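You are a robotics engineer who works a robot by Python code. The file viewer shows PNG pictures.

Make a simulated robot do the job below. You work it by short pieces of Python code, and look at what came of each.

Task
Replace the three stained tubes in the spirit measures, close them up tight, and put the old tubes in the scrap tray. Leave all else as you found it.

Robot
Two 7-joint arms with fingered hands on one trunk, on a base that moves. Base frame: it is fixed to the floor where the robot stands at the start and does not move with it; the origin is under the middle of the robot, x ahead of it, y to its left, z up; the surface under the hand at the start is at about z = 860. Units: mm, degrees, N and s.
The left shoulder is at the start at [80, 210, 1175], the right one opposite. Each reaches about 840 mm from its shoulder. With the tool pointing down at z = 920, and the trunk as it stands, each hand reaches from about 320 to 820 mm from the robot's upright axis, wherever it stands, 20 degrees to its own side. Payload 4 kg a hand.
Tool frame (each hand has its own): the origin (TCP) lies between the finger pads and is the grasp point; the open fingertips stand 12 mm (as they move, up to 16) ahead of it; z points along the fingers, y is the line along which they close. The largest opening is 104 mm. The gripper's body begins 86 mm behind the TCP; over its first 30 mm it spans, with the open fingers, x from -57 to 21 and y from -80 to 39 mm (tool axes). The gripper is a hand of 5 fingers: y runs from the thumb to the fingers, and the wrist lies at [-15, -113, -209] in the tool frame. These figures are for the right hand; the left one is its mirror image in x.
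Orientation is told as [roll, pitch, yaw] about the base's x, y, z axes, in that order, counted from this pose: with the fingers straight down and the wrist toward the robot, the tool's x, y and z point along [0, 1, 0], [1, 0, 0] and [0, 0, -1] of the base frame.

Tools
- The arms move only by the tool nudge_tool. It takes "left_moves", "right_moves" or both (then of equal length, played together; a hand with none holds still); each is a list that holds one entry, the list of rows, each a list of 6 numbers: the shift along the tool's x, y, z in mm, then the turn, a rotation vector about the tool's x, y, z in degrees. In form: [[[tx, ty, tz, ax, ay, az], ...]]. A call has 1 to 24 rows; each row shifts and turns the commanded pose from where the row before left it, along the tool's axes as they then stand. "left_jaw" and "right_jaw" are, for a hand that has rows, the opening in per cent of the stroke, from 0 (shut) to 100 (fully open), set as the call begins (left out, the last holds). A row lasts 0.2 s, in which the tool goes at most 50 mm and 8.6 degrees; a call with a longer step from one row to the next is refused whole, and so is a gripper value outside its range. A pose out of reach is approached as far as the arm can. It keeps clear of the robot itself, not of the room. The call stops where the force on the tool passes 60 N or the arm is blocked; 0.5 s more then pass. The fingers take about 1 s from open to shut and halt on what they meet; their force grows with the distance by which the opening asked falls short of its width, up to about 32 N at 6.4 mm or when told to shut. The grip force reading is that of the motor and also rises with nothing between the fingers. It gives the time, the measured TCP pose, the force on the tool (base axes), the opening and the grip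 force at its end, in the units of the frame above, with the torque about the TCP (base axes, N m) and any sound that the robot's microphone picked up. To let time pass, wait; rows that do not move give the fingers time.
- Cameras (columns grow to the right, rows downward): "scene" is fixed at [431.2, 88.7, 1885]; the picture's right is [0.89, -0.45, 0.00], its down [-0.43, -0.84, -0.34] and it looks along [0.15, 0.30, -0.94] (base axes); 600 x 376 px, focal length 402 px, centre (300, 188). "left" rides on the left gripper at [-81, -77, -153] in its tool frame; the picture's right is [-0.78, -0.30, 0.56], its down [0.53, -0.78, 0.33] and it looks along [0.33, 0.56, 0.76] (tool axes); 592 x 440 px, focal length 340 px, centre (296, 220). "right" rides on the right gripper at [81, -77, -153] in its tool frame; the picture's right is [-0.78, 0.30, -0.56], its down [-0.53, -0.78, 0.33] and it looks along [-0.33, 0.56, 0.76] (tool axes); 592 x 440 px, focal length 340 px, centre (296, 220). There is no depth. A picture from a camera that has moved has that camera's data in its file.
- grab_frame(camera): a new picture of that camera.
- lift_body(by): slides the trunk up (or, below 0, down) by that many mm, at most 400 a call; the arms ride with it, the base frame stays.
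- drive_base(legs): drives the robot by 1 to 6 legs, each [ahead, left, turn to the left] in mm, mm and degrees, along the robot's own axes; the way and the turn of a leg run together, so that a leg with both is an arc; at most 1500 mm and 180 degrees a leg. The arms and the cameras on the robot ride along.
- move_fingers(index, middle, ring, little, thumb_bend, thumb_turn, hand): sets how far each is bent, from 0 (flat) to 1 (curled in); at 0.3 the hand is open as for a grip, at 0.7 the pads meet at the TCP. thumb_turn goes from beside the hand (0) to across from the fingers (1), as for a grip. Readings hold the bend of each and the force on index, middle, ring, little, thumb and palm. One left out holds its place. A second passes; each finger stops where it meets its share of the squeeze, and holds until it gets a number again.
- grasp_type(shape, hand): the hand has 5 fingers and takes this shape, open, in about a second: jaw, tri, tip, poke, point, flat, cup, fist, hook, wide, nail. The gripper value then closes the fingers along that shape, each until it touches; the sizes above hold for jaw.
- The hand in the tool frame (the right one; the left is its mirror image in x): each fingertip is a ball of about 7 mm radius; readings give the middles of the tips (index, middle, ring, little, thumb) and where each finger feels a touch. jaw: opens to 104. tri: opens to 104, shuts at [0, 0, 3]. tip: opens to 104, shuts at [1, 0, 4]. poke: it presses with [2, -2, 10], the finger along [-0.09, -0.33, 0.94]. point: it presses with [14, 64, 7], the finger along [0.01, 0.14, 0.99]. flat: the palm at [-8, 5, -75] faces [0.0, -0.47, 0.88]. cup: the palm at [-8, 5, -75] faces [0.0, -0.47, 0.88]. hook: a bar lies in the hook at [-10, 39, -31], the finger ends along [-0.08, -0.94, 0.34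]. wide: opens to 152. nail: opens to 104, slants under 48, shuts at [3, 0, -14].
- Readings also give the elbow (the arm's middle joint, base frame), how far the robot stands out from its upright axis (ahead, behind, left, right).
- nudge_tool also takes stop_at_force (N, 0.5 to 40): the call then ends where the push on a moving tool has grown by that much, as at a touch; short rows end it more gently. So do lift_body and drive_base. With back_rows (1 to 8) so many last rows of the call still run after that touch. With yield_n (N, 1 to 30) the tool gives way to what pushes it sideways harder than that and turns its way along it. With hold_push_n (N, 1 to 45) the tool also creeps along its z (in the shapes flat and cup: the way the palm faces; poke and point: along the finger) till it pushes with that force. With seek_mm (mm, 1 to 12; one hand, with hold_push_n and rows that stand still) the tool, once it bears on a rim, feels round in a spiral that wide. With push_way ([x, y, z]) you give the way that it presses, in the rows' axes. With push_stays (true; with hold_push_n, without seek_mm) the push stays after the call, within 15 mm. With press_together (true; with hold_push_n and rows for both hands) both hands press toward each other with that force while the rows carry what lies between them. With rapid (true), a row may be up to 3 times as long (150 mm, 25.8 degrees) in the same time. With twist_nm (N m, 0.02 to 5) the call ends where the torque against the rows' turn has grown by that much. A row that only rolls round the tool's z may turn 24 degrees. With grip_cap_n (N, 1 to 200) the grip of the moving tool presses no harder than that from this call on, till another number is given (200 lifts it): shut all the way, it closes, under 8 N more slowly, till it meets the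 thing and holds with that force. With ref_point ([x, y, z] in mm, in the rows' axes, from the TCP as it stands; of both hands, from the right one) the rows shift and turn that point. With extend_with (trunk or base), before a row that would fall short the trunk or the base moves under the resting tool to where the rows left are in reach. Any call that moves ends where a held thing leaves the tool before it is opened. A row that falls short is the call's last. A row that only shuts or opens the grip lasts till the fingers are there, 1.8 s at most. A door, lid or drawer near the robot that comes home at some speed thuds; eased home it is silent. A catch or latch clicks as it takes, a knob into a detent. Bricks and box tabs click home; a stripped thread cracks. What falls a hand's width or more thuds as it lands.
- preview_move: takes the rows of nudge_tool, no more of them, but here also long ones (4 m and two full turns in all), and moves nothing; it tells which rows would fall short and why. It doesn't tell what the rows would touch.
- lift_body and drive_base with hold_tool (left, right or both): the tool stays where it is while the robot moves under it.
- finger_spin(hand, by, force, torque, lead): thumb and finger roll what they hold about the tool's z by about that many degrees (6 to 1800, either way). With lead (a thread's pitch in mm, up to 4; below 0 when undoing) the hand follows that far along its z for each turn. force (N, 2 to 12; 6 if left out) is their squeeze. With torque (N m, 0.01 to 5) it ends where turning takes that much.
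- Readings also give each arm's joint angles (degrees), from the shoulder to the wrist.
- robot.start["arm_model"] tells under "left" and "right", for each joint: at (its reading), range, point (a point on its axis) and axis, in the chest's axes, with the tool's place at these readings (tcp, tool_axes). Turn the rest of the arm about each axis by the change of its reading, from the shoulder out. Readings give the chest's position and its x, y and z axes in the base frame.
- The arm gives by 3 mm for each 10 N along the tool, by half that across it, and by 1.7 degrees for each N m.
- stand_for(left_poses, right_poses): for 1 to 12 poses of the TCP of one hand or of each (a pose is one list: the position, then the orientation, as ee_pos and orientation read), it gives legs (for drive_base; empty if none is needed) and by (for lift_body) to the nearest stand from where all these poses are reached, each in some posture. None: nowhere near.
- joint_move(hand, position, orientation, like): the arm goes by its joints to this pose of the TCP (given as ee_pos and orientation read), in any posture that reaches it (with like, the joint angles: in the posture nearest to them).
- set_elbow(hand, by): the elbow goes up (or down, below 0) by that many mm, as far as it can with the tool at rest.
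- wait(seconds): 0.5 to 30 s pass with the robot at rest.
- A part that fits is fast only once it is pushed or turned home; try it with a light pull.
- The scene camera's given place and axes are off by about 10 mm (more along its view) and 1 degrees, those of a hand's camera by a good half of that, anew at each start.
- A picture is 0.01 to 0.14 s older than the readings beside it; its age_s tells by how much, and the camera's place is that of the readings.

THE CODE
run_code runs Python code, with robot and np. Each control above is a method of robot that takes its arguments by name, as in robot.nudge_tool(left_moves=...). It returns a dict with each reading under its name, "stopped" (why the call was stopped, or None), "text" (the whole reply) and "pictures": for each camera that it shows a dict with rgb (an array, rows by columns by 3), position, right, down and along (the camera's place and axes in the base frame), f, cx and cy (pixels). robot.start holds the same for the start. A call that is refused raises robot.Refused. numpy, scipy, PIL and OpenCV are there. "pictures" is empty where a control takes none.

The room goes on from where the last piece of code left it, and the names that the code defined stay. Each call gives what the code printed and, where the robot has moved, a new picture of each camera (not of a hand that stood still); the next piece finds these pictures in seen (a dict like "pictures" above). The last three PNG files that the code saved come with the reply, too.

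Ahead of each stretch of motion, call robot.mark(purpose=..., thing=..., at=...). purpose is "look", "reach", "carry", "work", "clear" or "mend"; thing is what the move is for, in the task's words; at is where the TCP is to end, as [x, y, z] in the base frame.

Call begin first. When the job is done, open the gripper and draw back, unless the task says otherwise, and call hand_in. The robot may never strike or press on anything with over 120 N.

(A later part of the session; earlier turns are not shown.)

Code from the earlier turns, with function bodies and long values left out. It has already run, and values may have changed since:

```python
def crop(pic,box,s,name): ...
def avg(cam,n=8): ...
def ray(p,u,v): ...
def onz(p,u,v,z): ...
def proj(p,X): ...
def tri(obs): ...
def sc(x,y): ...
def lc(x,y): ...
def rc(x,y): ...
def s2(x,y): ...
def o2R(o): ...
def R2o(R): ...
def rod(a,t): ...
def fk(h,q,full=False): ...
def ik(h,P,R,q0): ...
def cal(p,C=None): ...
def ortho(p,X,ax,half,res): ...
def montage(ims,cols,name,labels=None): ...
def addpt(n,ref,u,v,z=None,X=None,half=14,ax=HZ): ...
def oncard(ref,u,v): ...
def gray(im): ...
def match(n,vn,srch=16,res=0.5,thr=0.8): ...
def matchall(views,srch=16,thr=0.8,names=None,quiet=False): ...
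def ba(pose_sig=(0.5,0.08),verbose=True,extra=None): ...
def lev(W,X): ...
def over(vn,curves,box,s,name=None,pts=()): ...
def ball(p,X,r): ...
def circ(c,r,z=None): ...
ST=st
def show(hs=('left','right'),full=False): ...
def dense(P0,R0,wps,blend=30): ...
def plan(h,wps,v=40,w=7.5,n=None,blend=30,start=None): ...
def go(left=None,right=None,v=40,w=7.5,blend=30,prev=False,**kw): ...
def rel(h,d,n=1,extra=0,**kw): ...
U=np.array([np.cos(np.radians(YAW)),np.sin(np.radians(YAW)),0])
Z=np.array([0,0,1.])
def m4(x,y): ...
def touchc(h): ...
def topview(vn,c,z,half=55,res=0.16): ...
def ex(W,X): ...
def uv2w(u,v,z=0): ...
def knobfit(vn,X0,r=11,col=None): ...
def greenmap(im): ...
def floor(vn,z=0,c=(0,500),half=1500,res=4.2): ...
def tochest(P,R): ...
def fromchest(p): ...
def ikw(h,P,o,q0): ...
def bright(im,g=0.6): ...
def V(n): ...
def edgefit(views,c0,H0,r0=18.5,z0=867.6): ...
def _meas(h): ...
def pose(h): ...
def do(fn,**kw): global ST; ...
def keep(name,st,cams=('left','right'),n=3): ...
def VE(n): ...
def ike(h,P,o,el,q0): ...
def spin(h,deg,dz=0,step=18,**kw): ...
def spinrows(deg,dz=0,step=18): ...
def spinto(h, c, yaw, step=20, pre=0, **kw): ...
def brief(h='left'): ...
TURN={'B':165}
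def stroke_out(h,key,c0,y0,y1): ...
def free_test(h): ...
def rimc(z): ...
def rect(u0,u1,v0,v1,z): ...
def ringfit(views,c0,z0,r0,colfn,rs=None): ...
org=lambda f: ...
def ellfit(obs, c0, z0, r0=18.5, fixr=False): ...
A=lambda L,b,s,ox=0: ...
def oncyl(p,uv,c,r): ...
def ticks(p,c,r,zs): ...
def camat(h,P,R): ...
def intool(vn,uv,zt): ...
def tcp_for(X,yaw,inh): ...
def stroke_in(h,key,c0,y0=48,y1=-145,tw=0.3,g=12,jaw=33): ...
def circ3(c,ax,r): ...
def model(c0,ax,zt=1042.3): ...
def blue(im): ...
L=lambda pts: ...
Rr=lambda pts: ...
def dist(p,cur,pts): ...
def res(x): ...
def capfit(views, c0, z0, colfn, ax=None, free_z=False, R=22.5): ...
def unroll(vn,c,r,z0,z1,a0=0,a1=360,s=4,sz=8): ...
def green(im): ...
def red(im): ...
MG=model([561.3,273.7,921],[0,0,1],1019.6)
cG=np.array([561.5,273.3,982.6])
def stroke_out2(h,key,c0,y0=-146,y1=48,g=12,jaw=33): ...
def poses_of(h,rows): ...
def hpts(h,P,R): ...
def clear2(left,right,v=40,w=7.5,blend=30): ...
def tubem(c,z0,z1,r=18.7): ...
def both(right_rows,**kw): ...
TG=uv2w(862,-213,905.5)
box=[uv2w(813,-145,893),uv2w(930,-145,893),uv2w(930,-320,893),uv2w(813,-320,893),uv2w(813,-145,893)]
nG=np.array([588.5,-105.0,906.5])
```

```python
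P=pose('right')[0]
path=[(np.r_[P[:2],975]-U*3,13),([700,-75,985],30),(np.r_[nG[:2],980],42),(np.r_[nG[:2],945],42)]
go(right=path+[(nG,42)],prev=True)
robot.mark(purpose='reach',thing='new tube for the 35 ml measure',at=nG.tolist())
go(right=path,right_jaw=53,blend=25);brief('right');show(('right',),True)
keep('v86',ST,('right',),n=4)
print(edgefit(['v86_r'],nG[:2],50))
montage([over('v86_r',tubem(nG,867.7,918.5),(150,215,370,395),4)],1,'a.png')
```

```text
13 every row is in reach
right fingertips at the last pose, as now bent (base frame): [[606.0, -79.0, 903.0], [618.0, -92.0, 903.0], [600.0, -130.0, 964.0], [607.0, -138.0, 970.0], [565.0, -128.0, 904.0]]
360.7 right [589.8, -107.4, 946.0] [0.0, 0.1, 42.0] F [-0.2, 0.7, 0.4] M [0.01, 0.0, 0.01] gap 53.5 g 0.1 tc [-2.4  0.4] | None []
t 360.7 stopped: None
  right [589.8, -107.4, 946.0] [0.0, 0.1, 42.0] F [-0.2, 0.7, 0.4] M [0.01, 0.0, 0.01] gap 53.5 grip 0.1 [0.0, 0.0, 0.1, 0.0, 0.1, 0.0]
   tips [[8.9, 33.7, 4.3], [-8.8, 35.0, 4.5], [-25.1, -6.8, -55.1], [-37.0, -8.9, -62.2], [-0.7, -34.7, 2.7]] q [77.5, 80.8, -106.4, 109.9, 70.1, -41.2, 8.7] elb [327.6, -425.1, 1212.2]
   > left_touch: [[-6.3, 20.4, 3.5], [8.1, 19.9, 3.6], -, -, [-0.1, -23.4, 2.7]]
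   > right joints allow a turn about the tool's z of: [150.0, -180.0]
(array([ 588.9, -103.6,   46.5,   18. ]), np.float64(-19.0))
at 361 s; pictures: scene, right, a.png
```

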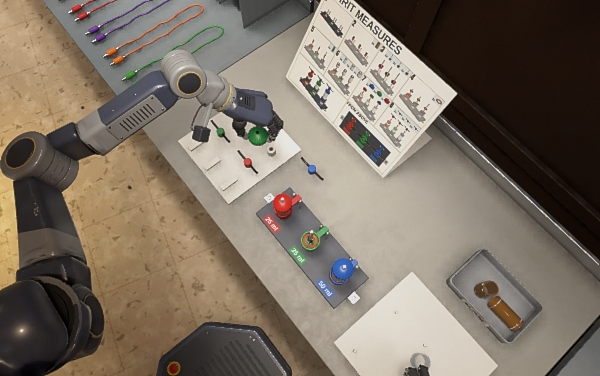

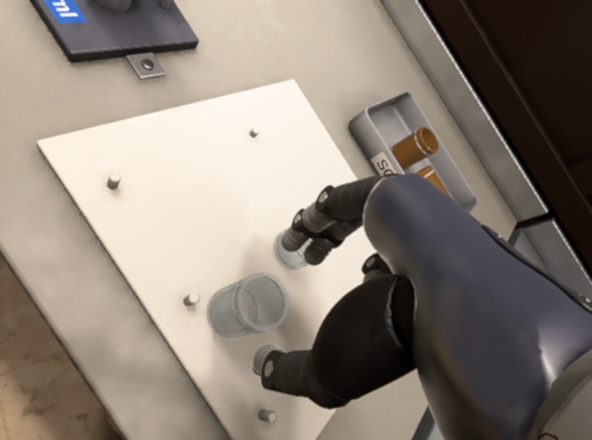

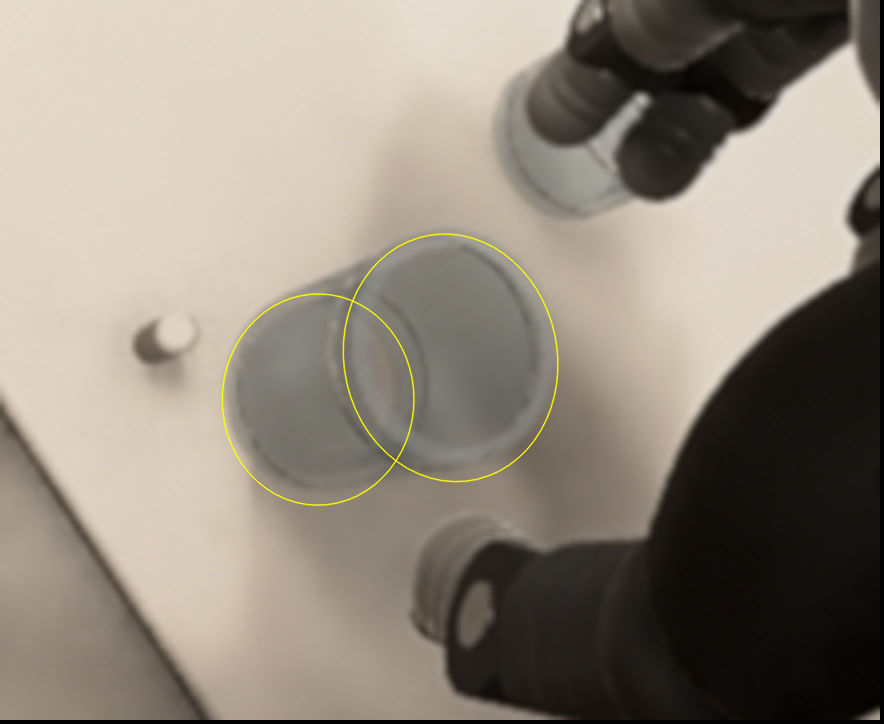

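```python
nG=np.array([588.8,-103.9,905.8])
go(right=[(nG,42)],v=20);brief('right')
if not ST['stopped']:
    do('nudge_tool',right_moves=[[[0]*6]],right_jaw=22,grip_cap_n=9);brief('right');show(('right',),True)
offG=pose('right')[0][2]-867.7;print('off',offG)
keep('v87',ST,('right','left'),n=3)
print(edgefit(['v87_r'],nG[:2],49))
def orange(im): return np.clip((im[...,0]-im[...,1])/(im.sum(-1)+20)*8,0,1)
montage([over('v87_r',tubem(nG,867.7,916.5,18.2),(190,225,370,385),4),over('v87_l',[circ(cG,23,925.5),circ(cG,17,921),circ(cG,4,1010)],(462,0,592,140),4.5)],2,'a.png')
```

```text
361.5 right [589.8, -105.1, 905.6] [0.1, 0.1, 42.0] F [0.2, -0.2, 0.8] M [0.0, 0.01, -0.01] gap 53.5 g 0.0 tc [-2.4  0.4] | None []
362.8 right [589.5, -103.6, 906.5] [0.0, 0.0, 42.0] F [0.3, 0.9, 1.1] M [-0.02, -0.01, 0.02] gap 32.1 g 8.9 tc [0.2 0.7] | None []
t 362.8 stopped: None
  right [589.5, -103.6, 906.5] [0.0, 0.0, 42.0] F [0.3, 0.9, 1.1] M [-0.02, -0.01, 0.02] gap 32.1 grip 8.9 [4.1, 2.8, 0.1, 0.0, 6.6, 0.1]
   tips [[7.7, 22.4, 3.7], [-9.1, 21.7, 3.5], [-25.5, -6.6, -60.8], [-36.0, -8.2, -66.6], [-0.6, -22.2, 2.1]] q [77.1, 75.3, -110.8, 106.7, 63.8, -38.3, 8.8] elb [328.2, -420.1, 1186.9]
   > left_mean force: [0.26, -0.21, -0.28]
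   > left_touch: [[-6.3, 20.0, 3.4], [8.2, 20.9, 4.2], -, -, [0.2, -23.1, 2.6]]
   > right_mean force: [-0.01, -0.31, -0.07]
   > right_touch: [[7.0, 16.7, 4.7], [-8.2, 17.7, 2.6], -, -, [1.0, -16.5, 1.8]]
   > right joints allow a turn about the tool's z of: [150.0, -180.0]
off 38.06849999999997
(array([ 587.9, -103.4,   48.4,   17.2]), np.float64(-12.0))
at 363 s; pictures: scene, right, a.png
```

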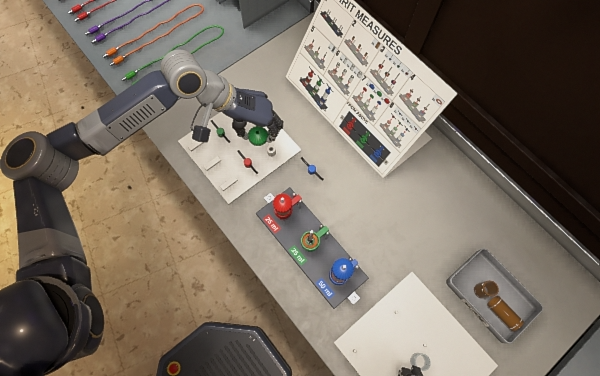

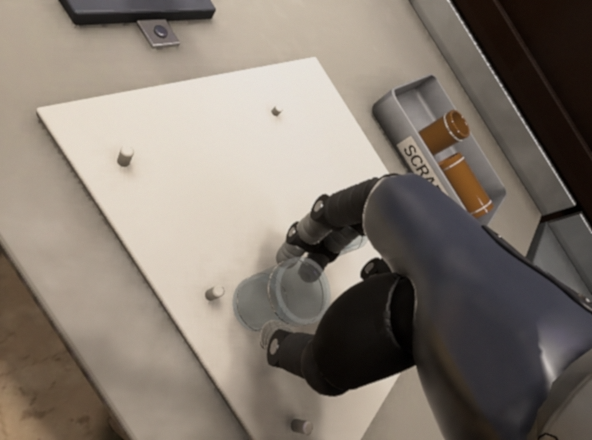

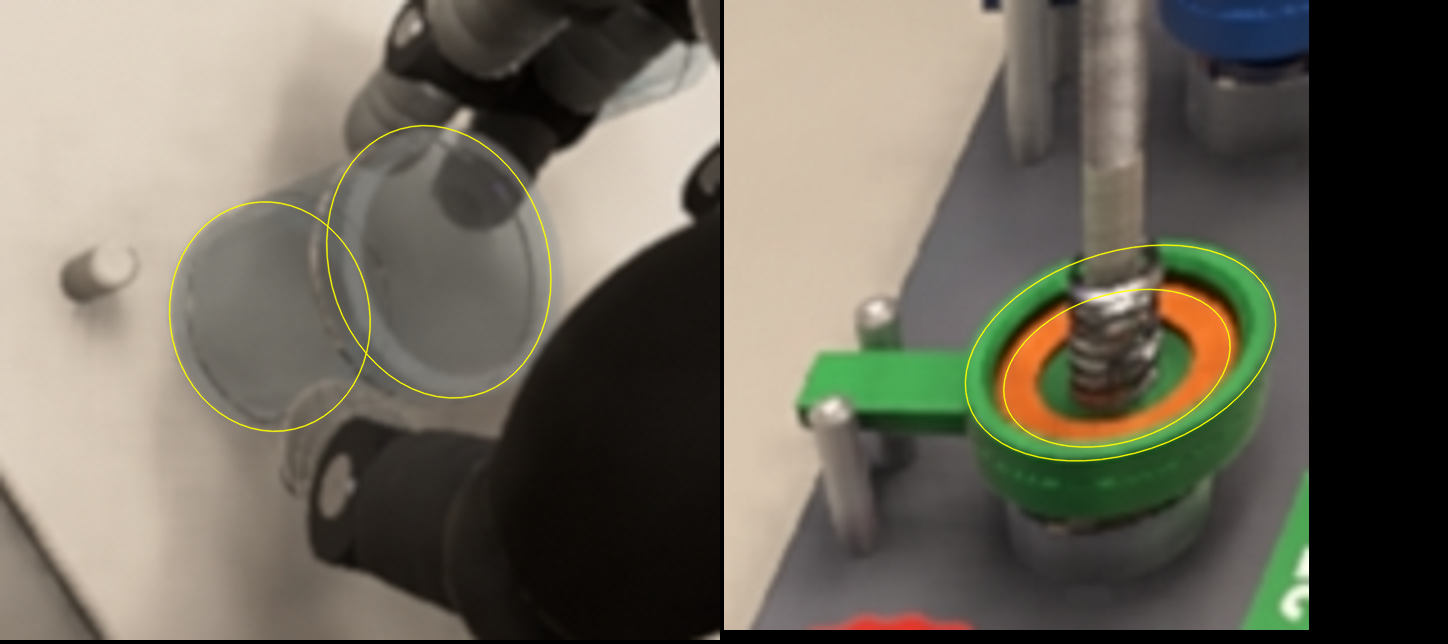

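```python
robot.mark(purpose='carry',thing='new tube into the 35 ml measure',at=[561.5,273.3,959.5])
path=[([589,-102,975],42),([590,70,1102],44),([575,210,1105],45),([561.5,273.3,1095],45),([561.5,273.3,1040],45)]
go(right=path,blend=22,v=38);brief('right')
if not ST['stopped']:
    go(right=[([561.5,273.3,971],45)],v=22);brief('right')
keep('v88',ST,('right','left'),n=4)
P,R=pose('right');Pm=np.array(ST['right_ee_pos']);b=Pm[2]-offG
montage([over('v88_r',tubem(Pm,b,b+49,18.2)+[circ(cG,23,925.5)],(190,225,370,385),4),over('v88_l',tubem(Pm,b,b+49,18.2)+[circ(cG,23,925.5)],(462,0,592,140),4.5)],2,'a.png')
```

```text
367.1 right [561.4, 272.7, 1042.6] [-0.1, 0.0, 45.2] F [-0.8, 0.2, 0.2] M [-0.01, -0.02, 0.03] gap 30.8 g 8.9 tc [0.2 0.7] | None []
368.6 right [559.6, 272.6, 971.2] [-0.1, 0.0, 45.2] F [0.3, 0.2, -0.6] M [0.0, 0.01, -0.03] gap 30.7 g 9.0 tc [0.2 0.7] | None []
at 369 s; pictures: scene, right, a.png
```

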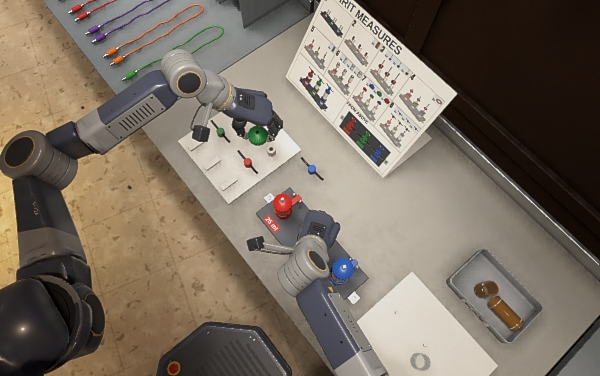

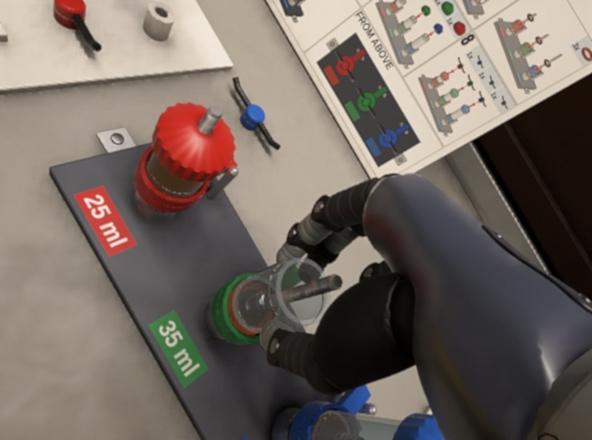

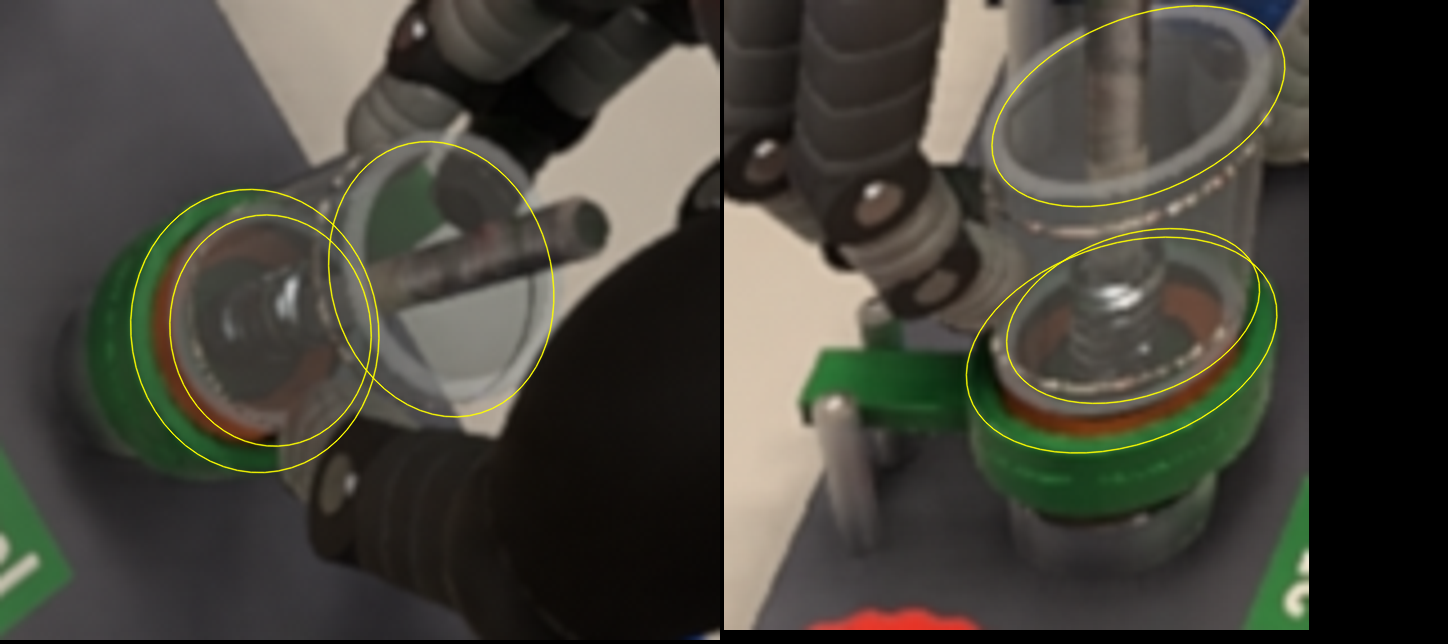

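```python
P,R=pose('right')
rows=[list(R.T@np.array([0.7,-1.0,-3.5]))+[0,0,0]]+[list(R.T@np.array([0,0,-2.5]))+[0,0,0]]*5
do('nudge_tool',right_moves=[[[float(a) for a in r] for r in rows]],stop_at_force=2.5);brief('right')
print('bottom z',ST['right_ee_pos'][2]-offG)
keep('v89',ST,('right','left'),n=4)
montage([np.array(crop(OLD['v89_r'],(190,225,370,385),4,'a.png')),np.array(crop(OLD['v89_l'],(462,0,592,140),4.5,'a.png'))],2,'a.png')
```

```text
370.4 right [560.9, 273.3, 960.4] [-0.1, 0.0, 45.2] F [0.2, 0.0, 0.8] M [0.0, 0.0, 0.01] gap 30.7 g 9.4 tc [1.2 1.1] | stopped in row 6 (right hand): the force on the tool changed by as much as  []
bottom z 922.3315
at 370 s; pictures: scene, right, a.png
```

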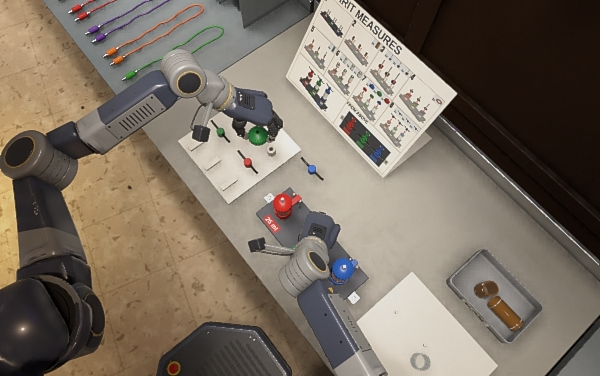

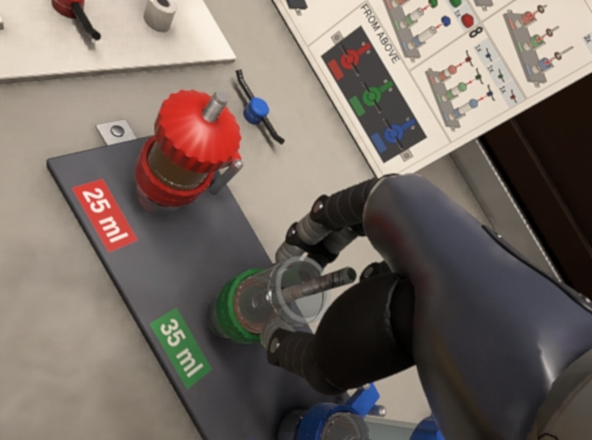

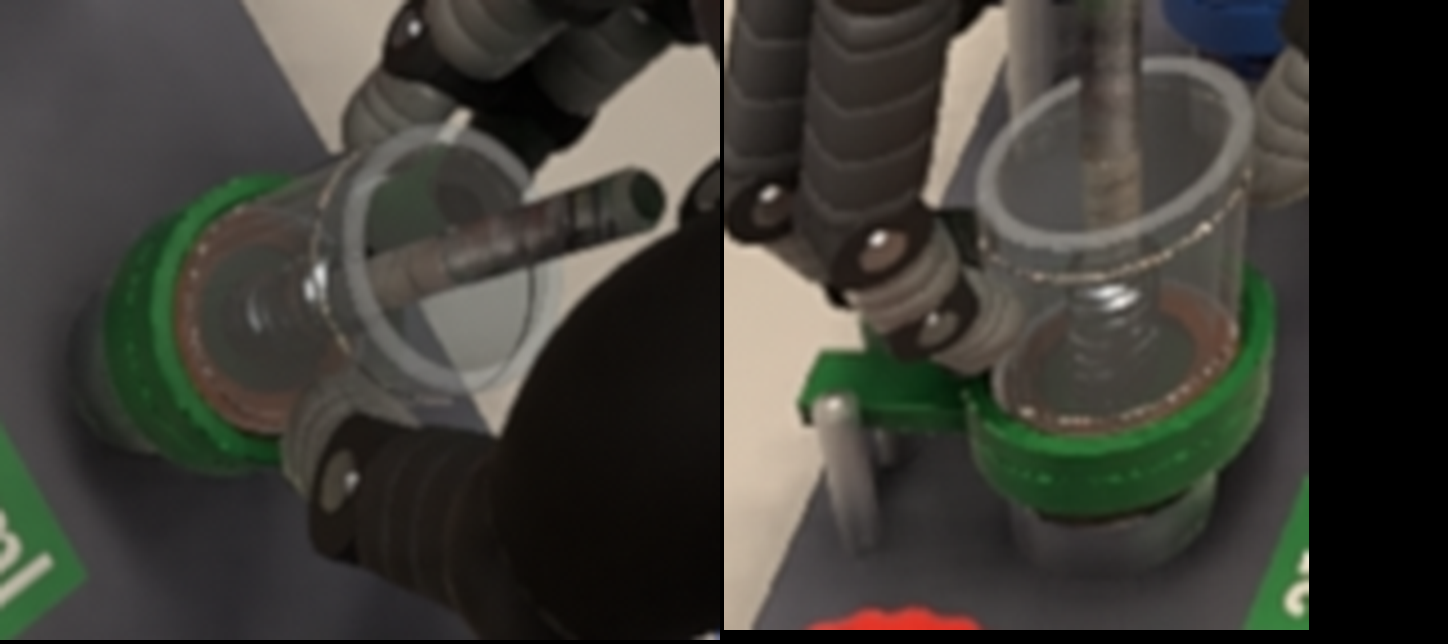

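```python
sG=np.array([561.3,273.6,1010]);sR=np.array([538.3,375,995.3]);sB_=np.array([585.5,171.5,1033])
for P,o in (([642.8,-6.2,1034],(45,-10,25)),([600,60,1065],(40,-10,35)),([590,70,1070],(35,-10,40)),([600,60,1070],(35,-5,40))):
    c=camat('right',np.array(P,float),o2R(o))
    print(P,o,np.round(c['position']),[proj(c,x).round().tolist() for x in (sB_,sG,sG-Z*40,sR,sR-Z*40)])
# cap in the left hand
keep('v90',ST,('left',),n=4)
print(touchc('left'))
crop(OLD['v90_l'],(255,240,360,350),8,'a.png')
```

```text
[642.8, -6.2, 1034] (45, -10, 25) [ 574.  -98. 1191.] [[74.0, 225.0], [23.0, 213.0], [48.0, 242.0], [-16.0, 199.0], [8.0, 225.0]]
[600, 60, 1065] (40, -10, 35) [ 539.  -30. 1226.] [[193.0, 236.0], [131.0, 206.0], [144.0, 234.0], [87.0, 180.0], [101.0, 206.0]]
[590, 70, 1070] (35, -10, 40) [ 527.  -13. 1234.] [[214.0, 231.0], [151.0, 191.0], [160.0, 220.0], [107.0, 158.0], [118.0, 185.0]]
[600, 60, 1070] (35, -5, 40) [ 548.  -14. 1242.] [[198.0, 220.0], [138.0, 178.0], [150.0, 206.0], [95.0, 143.0], [108.0, 170.0]]
(array([ 0.7, -0.9]), 27.3, array([ 548. ,  516.4, 1061.4]))
at 370 s; pictures: a.png
```

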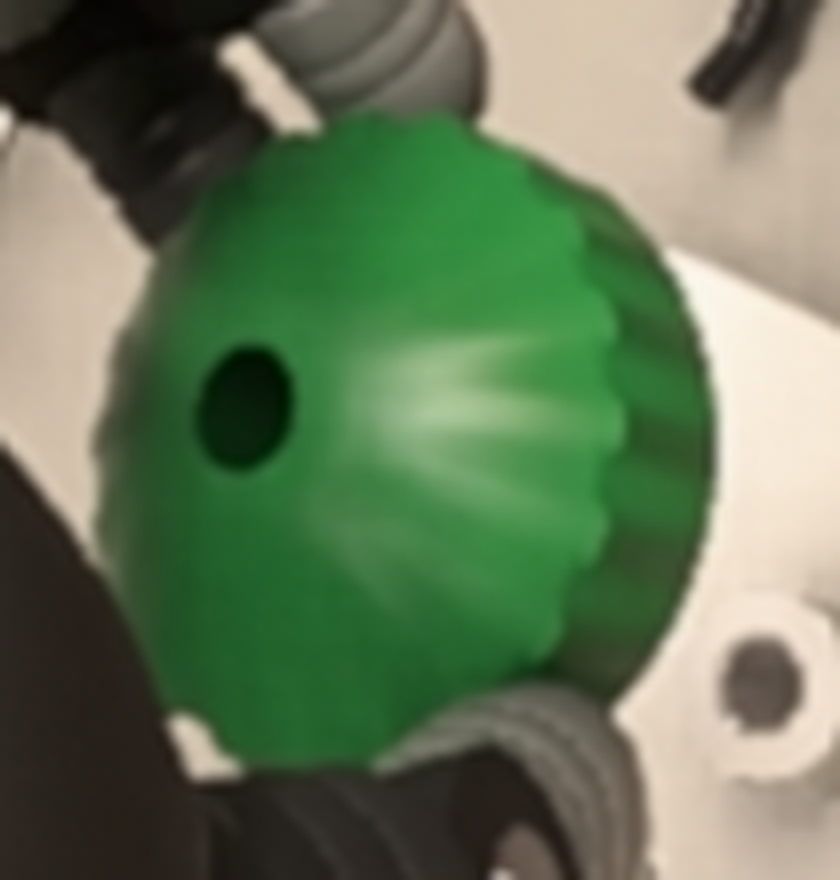

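```python
print('hole in tool',intool('v90_l',(285.6,291.0),-12),intool('v90_l',(285.6,291.0),-10))
RW=(np.array([600,40,1065.]),(40,-10,35))
robot.mark(purpose='clear',thing='new tube in the 35 ml measure',at=RW[0].tolist())
do('nudge_tool',right_moves=[[[0]*6]],right_jaw=50);brief('right')
P=pose('right')[0]
go(right=[(np.r_[P[:2],1040],45)],v=35);brief('right')
keep('v91',ST,('right','left'),n=3)
Rp=[([566,255,1085],(3,-1,45)),([585,150,1090],(20,-5,40)),RW]
Lp=[(uv2w(635,300,1060),0),([562,300,1050],42),([561.3,273.6,1032],50)]
clear2(Lp,Rp,blend=20);go(left=Lp,right=Rp,blend=20,prev=True)
montage([over('v91_r',tubem(cG,921.5,970.5,18.2)+[circ(sG,4)],(170,225,330,385),4),over('v91_l',tubem(cG,921.5,970.5,18.2),(462,0,592,140),4.5)],2,'a.png')
```

```text
hole in tool [  2.47072051  -1.42002049 -12.        ] [  3.63601324  -0.42999722 -10.        ]
371.9 right [561.7, 272.7, 959.7] [-0.1, 0.0, 45.2] F [0.4, -0.4, 0.9] M [-0.03, 0.0, 0.02] gap 51.2 g 0.1 tc [0.8 0.1] | None []
373.6 right [559.7, 273.3, 1039.0] [-0.1, 0.0, 44.7] F [0.0, -0.3, -0.7] M [-0.02, 0.02, 0.0] gap 51.5 g 0.0 tc [0.8 0.1] | None []
[ 549.  503. 1061.] [ 562.  268. 1052.] [ 1. -0. 45.] 186
[ 550.  480. 1061.] [ 565.  258. 1075.] [ 3. -1. 45.] 166
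[ 551.  457. 1060.] [ 569.  237. 1086.] [ 6. -2. 44.] 163
[ 552.  434. 1060.] [ 574.  212. 1087.] [10. -3. 43.] 164
[ 554.  411. 1058.] [ 578.  187. 1088.] [14. -4. 42.] 166
[ 555.  389. 1057.] [ 583.  163. 1089.] [18. -5. 41.] 170
[ 557.  366. 1055.] [ 587.  138. 1087.] [22. -6. 40.] 176
[ 559.  343. 1053.] [ 590.  114. 1082.] [26. -7. 39.] 173
[ 560.  321. 1052.] [ 593.   90. 1076.] [31. -8. 37.] 171
[ 562.  298. 1047.] [ 597.   65. 1071.] [35. -9. 36.] 169
[ 561.  281. 1037.] [ 599.   47. 1067.] [ 39. -10.  35.] 164
[ 561.  274. 1032.] [ 600.   40. 1065.] [ 40. -10.  35.] 163
12 every row is in reach
left fingertips at the last pose, as now bent (base frame): [[582.0, 285.0, 1028.0], [569.0, 298.0, 1027.0], [538.0, 286.0, 1097.0], [528.0, 292.0, 1102.0], [542.0, 252.0, 1029.0]]
right fingertips at the last pose, as now bent (base frame): [[621.0, 65.0, 1071.0], [631.0, 55.0, 1060.0], [623.0, -13.0, 1088.0], [629.0, -24.0, 1085.0], [572.0, 21.0, 1055.0]]
at 374 s; pictures: scene, right, a.png
```

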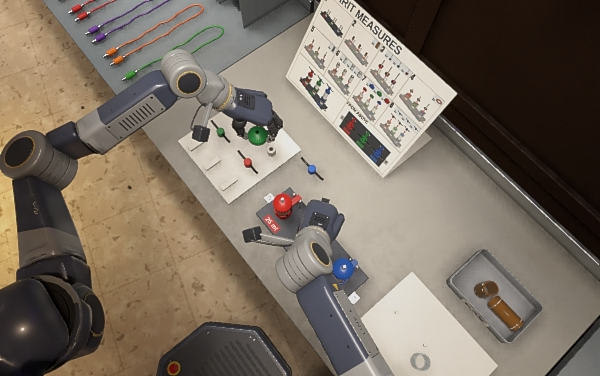

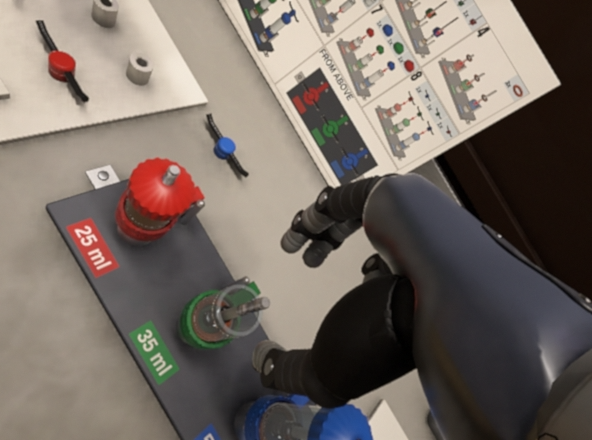

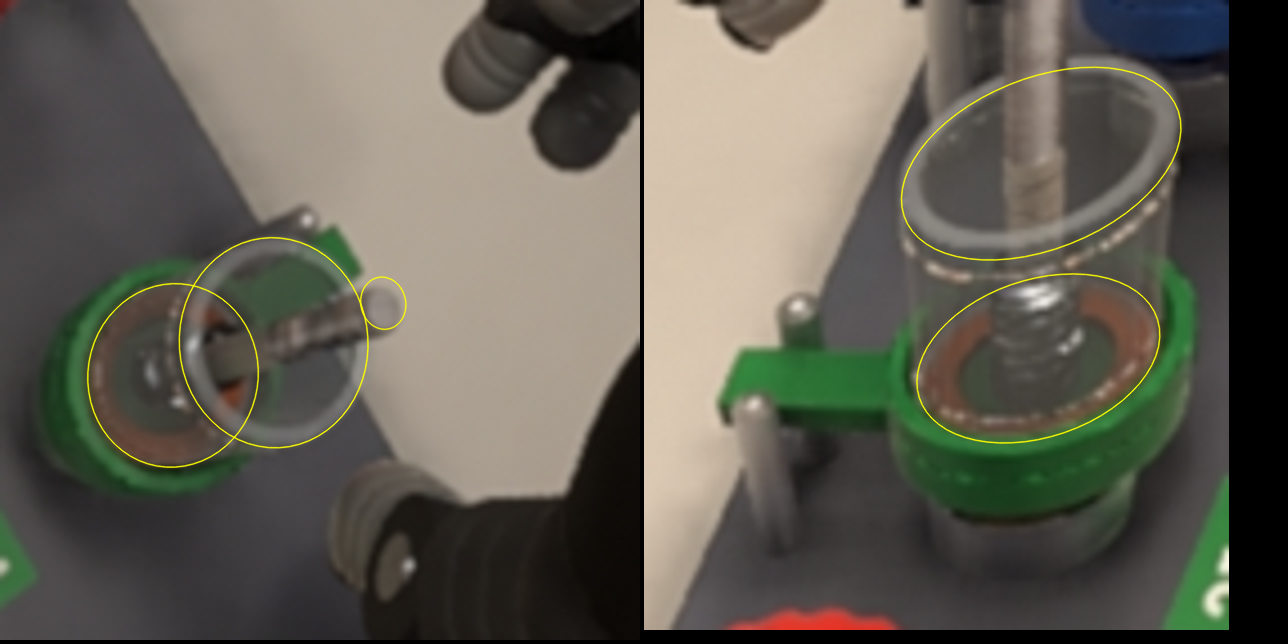

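```python
inh=np.array([0.7,-1.7])
T=tcp_for(np.array([561.3,273.7,1029]),50,inh)
robot.mark(purpose='carry',thing='green cap back on the 35 ml measure',at=(T-Z*43).tolist())
Lp=[(uv2w(635,300,1060),0),([562,296,1052],42),(T+Z*12,50),(T,50)]
go(left=Lp,right=Rp,blend=15);brief('left');brief('right')
keep('v92',ST,('right','left'),n=4)
P,R=pose('left');cc=P+R@np.r_[inh,0]
capm=lambda c:[circ(c,22.5,c[2]+2),circ(c,22.5,c[2]-9.5),circ(c,4,c[2]+15)]
montage([over('v92_l',capm(cc)+[circ(sG,4)],(255,235,405,365),4.5),over('v92_r',capm(cc)+[circ(sG,4),circ(sG,18.2,970.5)],(50,130,200,260),4.5)],2,'a.png')
```

```text
377.1 left [561.6, 273.9, 1028.3] [0.0, -0.3, 49.7] F [-0.3, 0.2, -0.4] M [0.01, -0.02, -0.01] gap 36.2 g 9.5 tc [ 2.  -1.6] | None []
377.1 right [601.3, 38.6, 1062.4] [40.3, -9.9, 34.9] F [0.7, 0.2, 1.2] M [-0.03, 0.0, 0.0] gap 51.5 g 0.0 tc [0.8 0.1] | None []
at 377 s; pictures: scene, right, left, a.png
```

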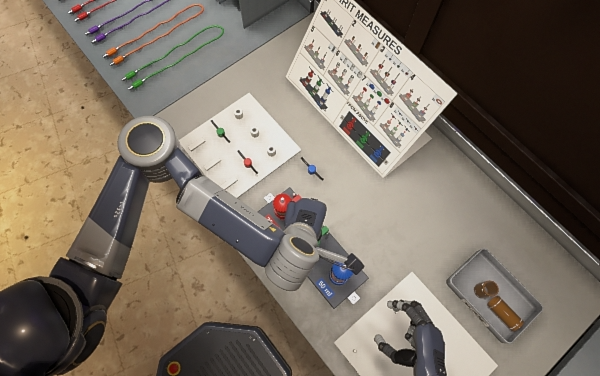

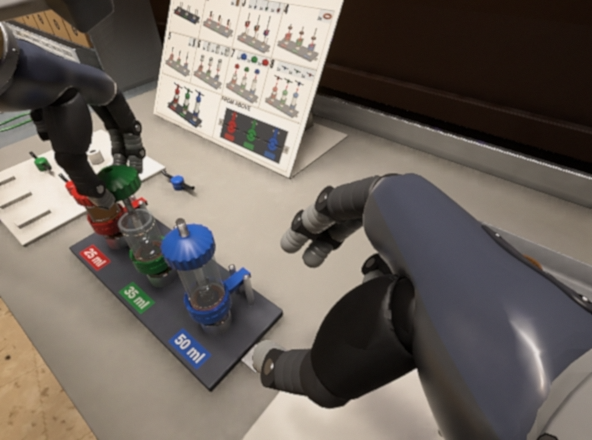

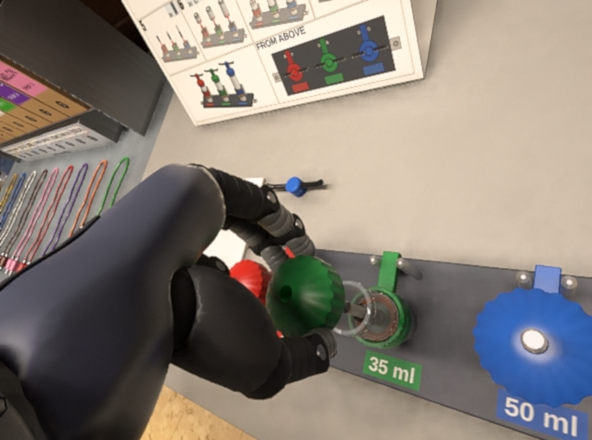

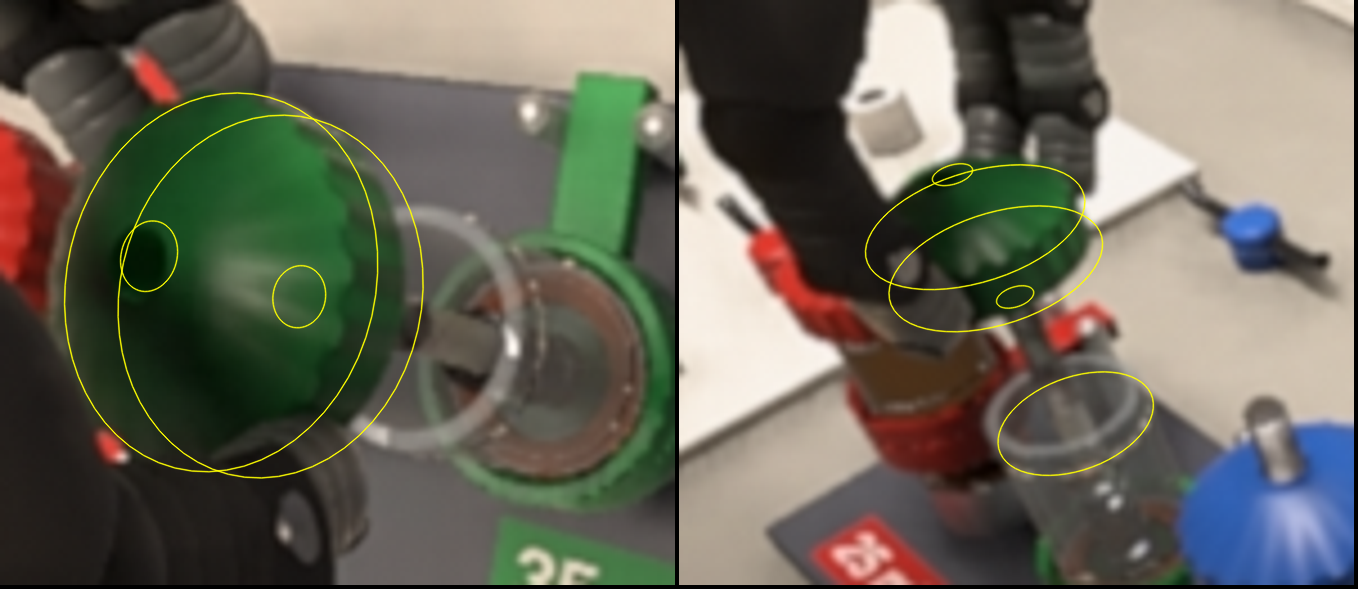

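```python
P,R=pose('left');print(P,ST['left_ee_pos'])
T=tcp_for(np.array([561.2,273.8,1021]),50,(1.9,-1.6));d=T-P;print(d)
rows=[list(R.T@d)+[0,0,0]]+[[0,0,5,0,0,0]]*6+[[0,0,2.5,0,0,0]]*3
do('nudge_tool',left_moves=[[[float(a) for a in r] for r in rows]],stop_at_force=2.5);brief('left')
keep('v93',ST,('right','left'),n=4)
montage([np.array(crop(OLD['v93_l'],(255,235,405,365),4.5,'a.png')),np.array(crop(OLD['v93_r'],(70,160,220,290),4.5,'a.png'))],2,'a.png')
```

```text
[ 562.46383053  274.32401075 1028.755     ] [561.6, 273.9, 1028.3]
[ 1.22011409 -0.5196361  -7.755     ]
379.9 left [564.1, 272.5, 986.6] [0.0, -0.3, 49.7] F [-0.7, 0.4, 1.0] M [-0.03, 0.04, 0.02] gap 36.5 g 9.1 tc [ 1.1 -1.9] | stopped in row 10 (left hand): the force on the tool changed by as much as  []
at 380 s; pictures: scene, left, a.png
```

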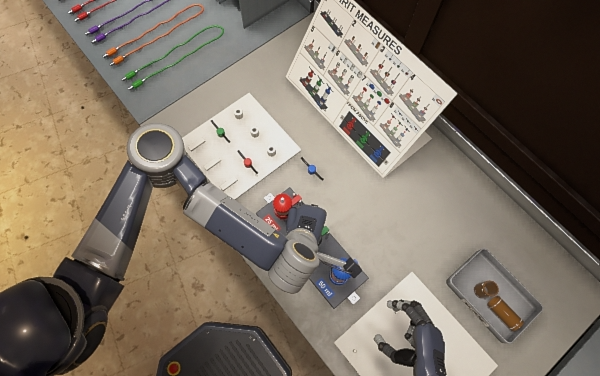

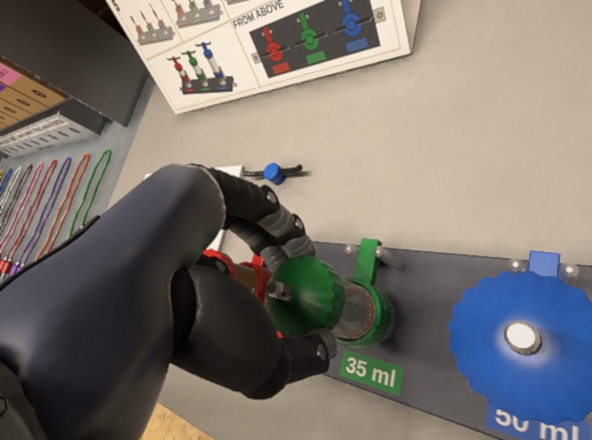

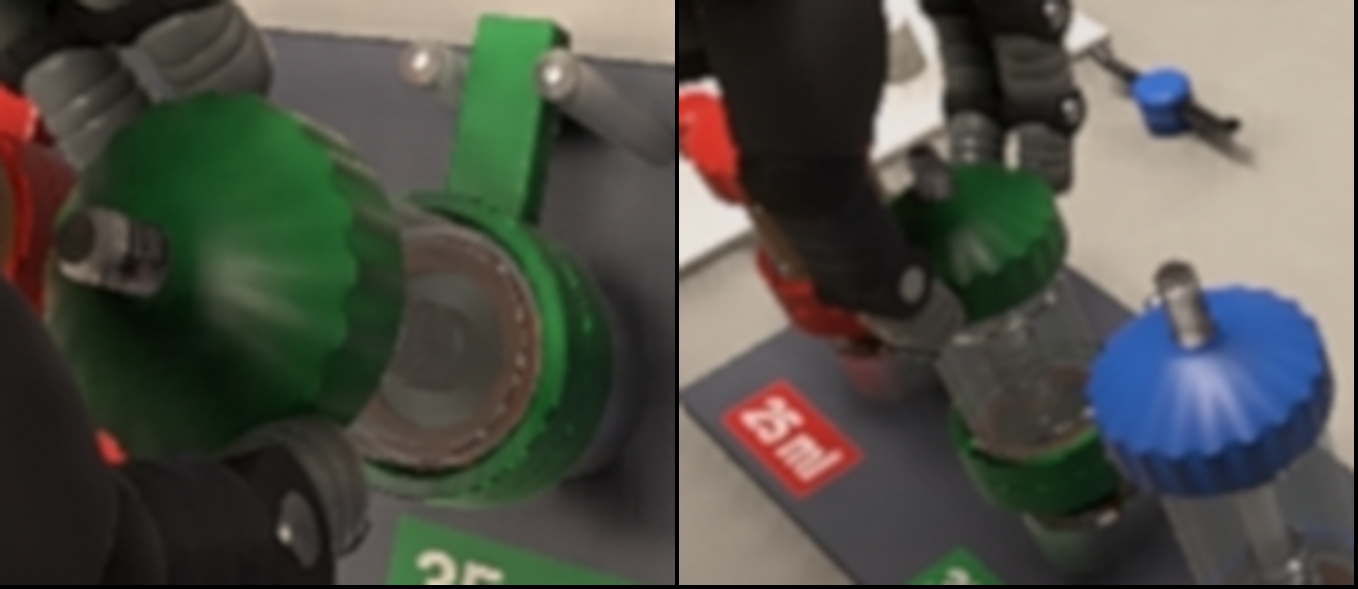

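```python
robot.mark(purpose='work',thing='green cap (35 ml measure): screw on',at=[561.4,273.6,983])
spin('left',-192,dz=0,step=18,ref_point=[1.6,-1.5,0],hold_push_n=2.5,twist_nm=0.25);brief('left')
TURN['Gin']=49.7-ST['left_orientation'][2]
cGin=np.array([561.4,273.6,986.2])
if not ST['stopped']:
    for i in range(2):
        if not stroke_in('left','Gin',cGin,tw=0.2): break
keep('v94',ST,('right','left'),n=3)
montage([over('v94_l',MG,(245,235,405,365),4),over('v94_r',MG,(70,160,220,290),4)],2,'a.png')
```

```text
382.9 left [560.5, 275.0, 986.1] [0.4, -0.1, -142.3] F [0.1, 0.3, 1.7] M [-0.01, 0.01, 0.02] gap 37.6 g 8.9 tc [ 2.1 -1.2] | None []
390.8 left [560.7, 271.6, 984.1] [0.2, 0.0, -145.2] F [1.2, 0.9, 1.5] M [0.09, -0.05, 0.03] gap 36.8 g 12.2 tc [-3.1  0.2] | None []
   turned 385.2
399.1 left [560.8, 273.0, 984.6] [0.1, -0.1, -145.1] F [-0.7, 0.4, -0.8] M [0.01, 0.01, 0.06] gap 38.2 g 12.3 tc [-1.9  0.9] | None []
   turned 578.3
at 399 s; pictures: scene, left, a.png
```

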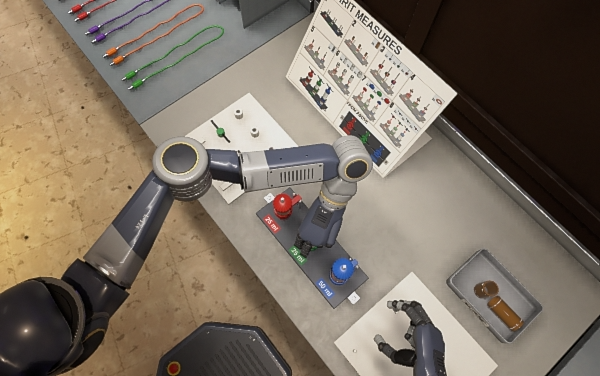

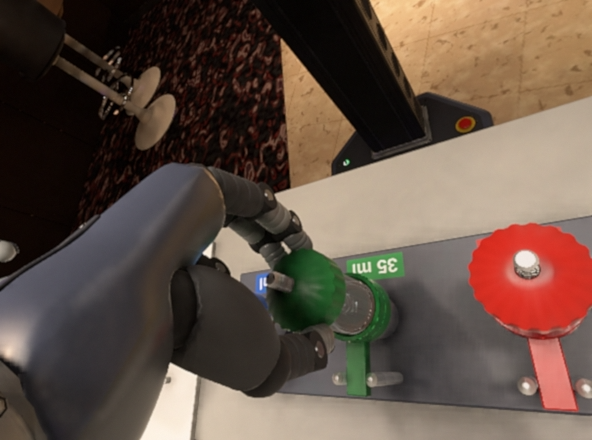

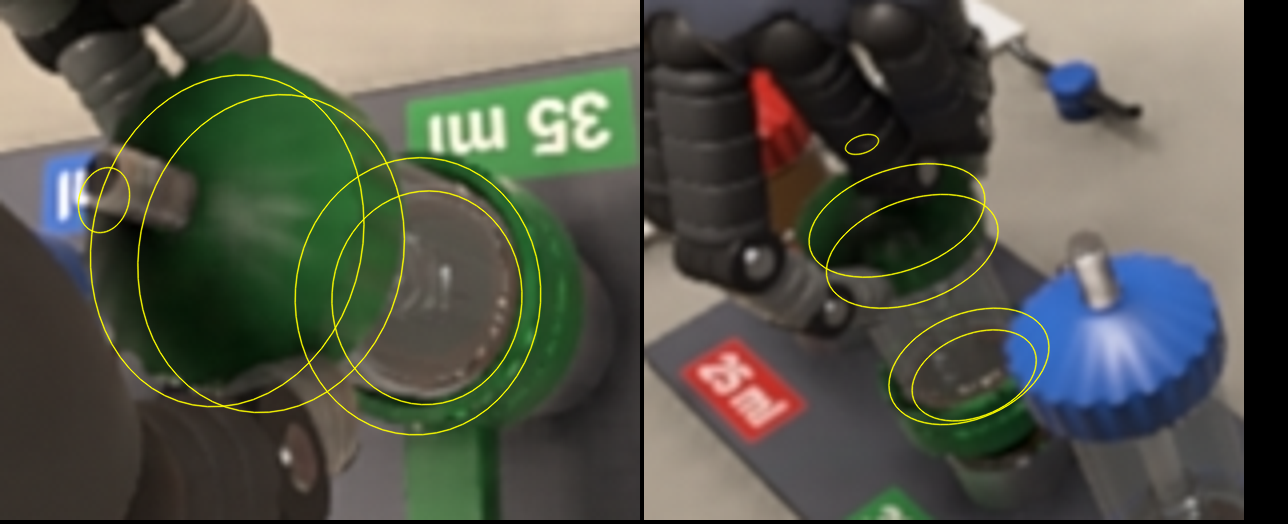

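```python
def last_in(h,key,c0,y0=48,y1=-145):
    z=c0[2]-3.2
    spinto(h,np.r_[c0[:2],z],y0,step=23,pre=1,**{h+'_jaw':54})
    if ST['stopped']: brief(h);return
    spinto(h,np.r_[c0[:2],z-0.4],y1,step=10,pre=2,grip_cap_n=14,twist_nm=0.13,**{h+'_jaw':30})
    TURN[key]+=(y0-ST[h+'_orientation'][2]);brief(h);print('   turned',TURN[key])
ok=True
for i in range(2):
    ok=stroke_in('left','Gin',cGin,tw=0.15)
    if not ok: break
if ok: last_in('left','Gin',cGin)
show(('left',),True)
keep('v95',ST,('right','left'),n=3)
montage([over('v95_l',MG,(245,235,405,365),4),over('v95_r',MG,(70,160,220,290),4)],2,'a.png')
```

```text
407.2 left [561.4, 273.3, 983.0] [0.5, -0.2, -145.1] F [-1.4, 0.7, 2.5] M [0.01, 0.01, 0.03] gap 37.5 g 12.1 tc [ 1.1 -0.2] | None []
   turned 771.4
415.4 left [561.6, 273.4, 982.5] [0.2, 0.0, -144.7] F [0.2, 0.5, 2.1] M [-0.01, 0.01, 0.03] gap 37.7 g 8.0 tc [1.2 0.3] | None []
   turned 964.0999999999999
423.6 left [561.2, 273.8, 982.3] [0.2, -0.1, -68.1] F [-0.6, 0.5, 0.5] M [-0.03, 0.0, 0.07] gap 38.3 g 14.3 tc [-1.8  0.5] | stopped in row 16 (left hand): the torque grew by the amount asked; the com []
   turned 1080.1999999999998
t 423.6 stopped: stopped in row 16 (left hand): the torque grew by the amount asked; the commanded pose is now the measured one
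  left [561.2, 273.8, 982.3] [0.2, -0.1, -68.1] F [-0.6, 0.5, 0.5] M [-0.03, 0.0, 0.07] gap 38.3 grip 14.3 [6.5, 6.4, 0.0, 0.1, 11.7, 0.0]
   tips [[-8.7, 26.3, 4.3], [9.1, 24.9, 4.0], [25.2, -4.7, -64.9], [37.6, -5.9, -69.7], [2.2, -25.9, 2.9]] q [46.5, 80.2, -91.3, 82.9, 108.6, -62.0, -51.9] elb [262.1, 524.4, 1202.5]
   > left_touch: [[-7.8, 22.1, 4.4], [6.5, 22.3, 4.9], -, -, [-0.2, -21.7, 2.9]]
   > left joints allow a turn about the tool's z of: [130.0, -200.0]
   > stopped in row 16 (left hand): the torque grew by the amount asked; the commanded pose is now the measured one
at 424 s; pictures: scene, left, a.png
```

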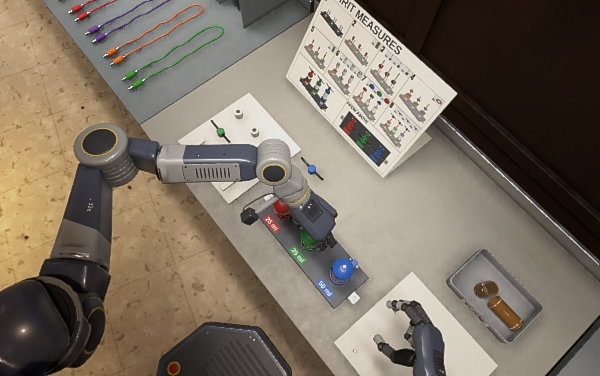

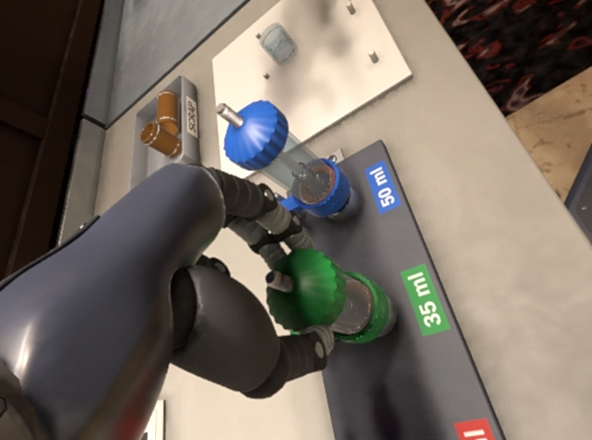

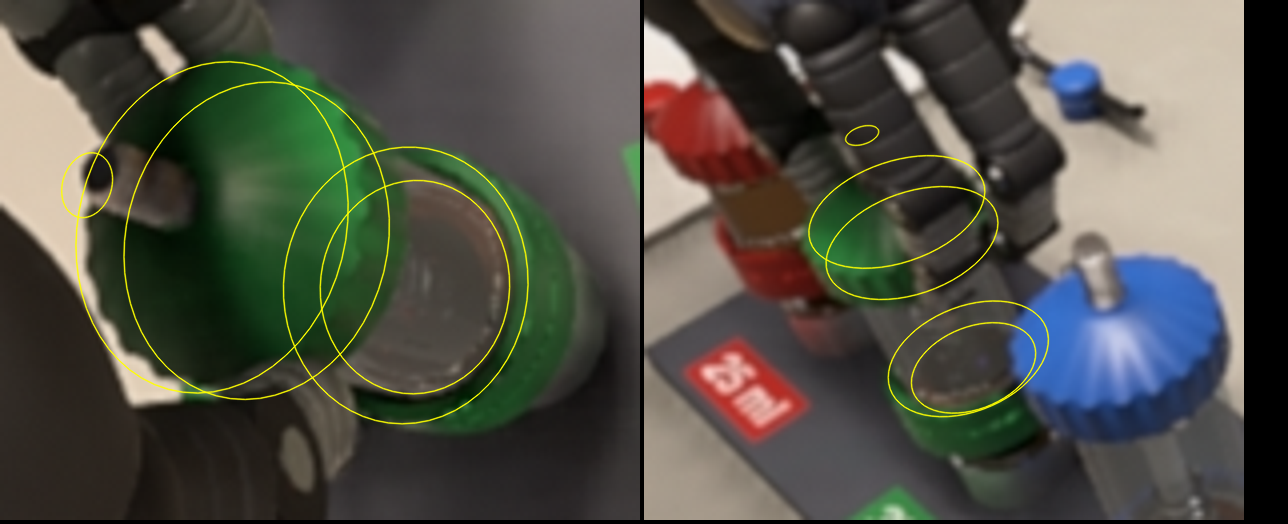

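```python
robot.mark(purpose='work',thing='green cap (35 ml measure): tighten',at=[561.4,273.6,982.3])
do('nudge_tool',left_moves=[[[0]*6]*2+[[0,0,0,0,0,4]]*12],left_jaw=0,grip_cap_n=28,twist_nm=0.45,ref_point=[-1.0,0,0]);brief('left');show(('left',),True)
keep('v96',ST,('right','left'),n=4)
ims=[];AX0=np.array([561.4,273.6])
for vn in ('v95','v96'):
    x=capfit([vn+'_l'],[561,274],978.5,green)[0];print(x)
    im=unroll(vn+'_l',x,22.3,971,989,110,290,s=6);ims.append(np.clip(im.astype(float)*1.8,0,255).astype(np.uint8))
montage(ims+[over('v96_l',MG,(245,235,405,365),4)],1,'a.png')
```

```text
426.5 left [562.5, 274.0, 982.7] [0.6, -0.4, -92.1] F [0.7, 1.8, -0.5] M [-0.16, -0.1, 0.51] gap 31.8 g 27.8 tc [-5.6  0.2] | stopped in row 9 (left hand): the torque grew by the amount asked; the comm []
t 426.5 stopped: stopped in row 9 (left hand): the torque grew by the amount asked; the commanded pose is now the measured one
  left [562.5, 274.0, 982.7] [0.6, -0.4, -92.1] F [0.7, 1.8, -0.5] M [-0.16, -0.1, 0.51] gap 31.8 grip 27.8 [15.4, 23.5, 0.1, 0.1, 28.2, 0.1]
   tips [[-8.7, 26.3, 4.3], [10.4, 21.1, 2.9], [25.2, -4.7, -64.9], [37.6, -5.9, -69.7], [-1.2, -25.8, 2.8]] q [38.4, 79.4, -87.3, 69.7, 115.3, -78.5, -77.7] elb [296.4, 501.0, 1197.3]
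   > left_touch: [[-8.9, 21.6, 4.5], [6.7, 20.2, 8.8], -, -, [-1.5, -20.2, 2.8]]
   > left joints allow a turn about the tool's z of: [100.0, -230.0]
   > stopped in row 9 (left hand): the torque grew by the amount asked; the commanded pose is now the measured one
[558.9 272.6   0.9]
[559.3 275.    1.6]
at 427 s; pictures: scene, left, a.png
```

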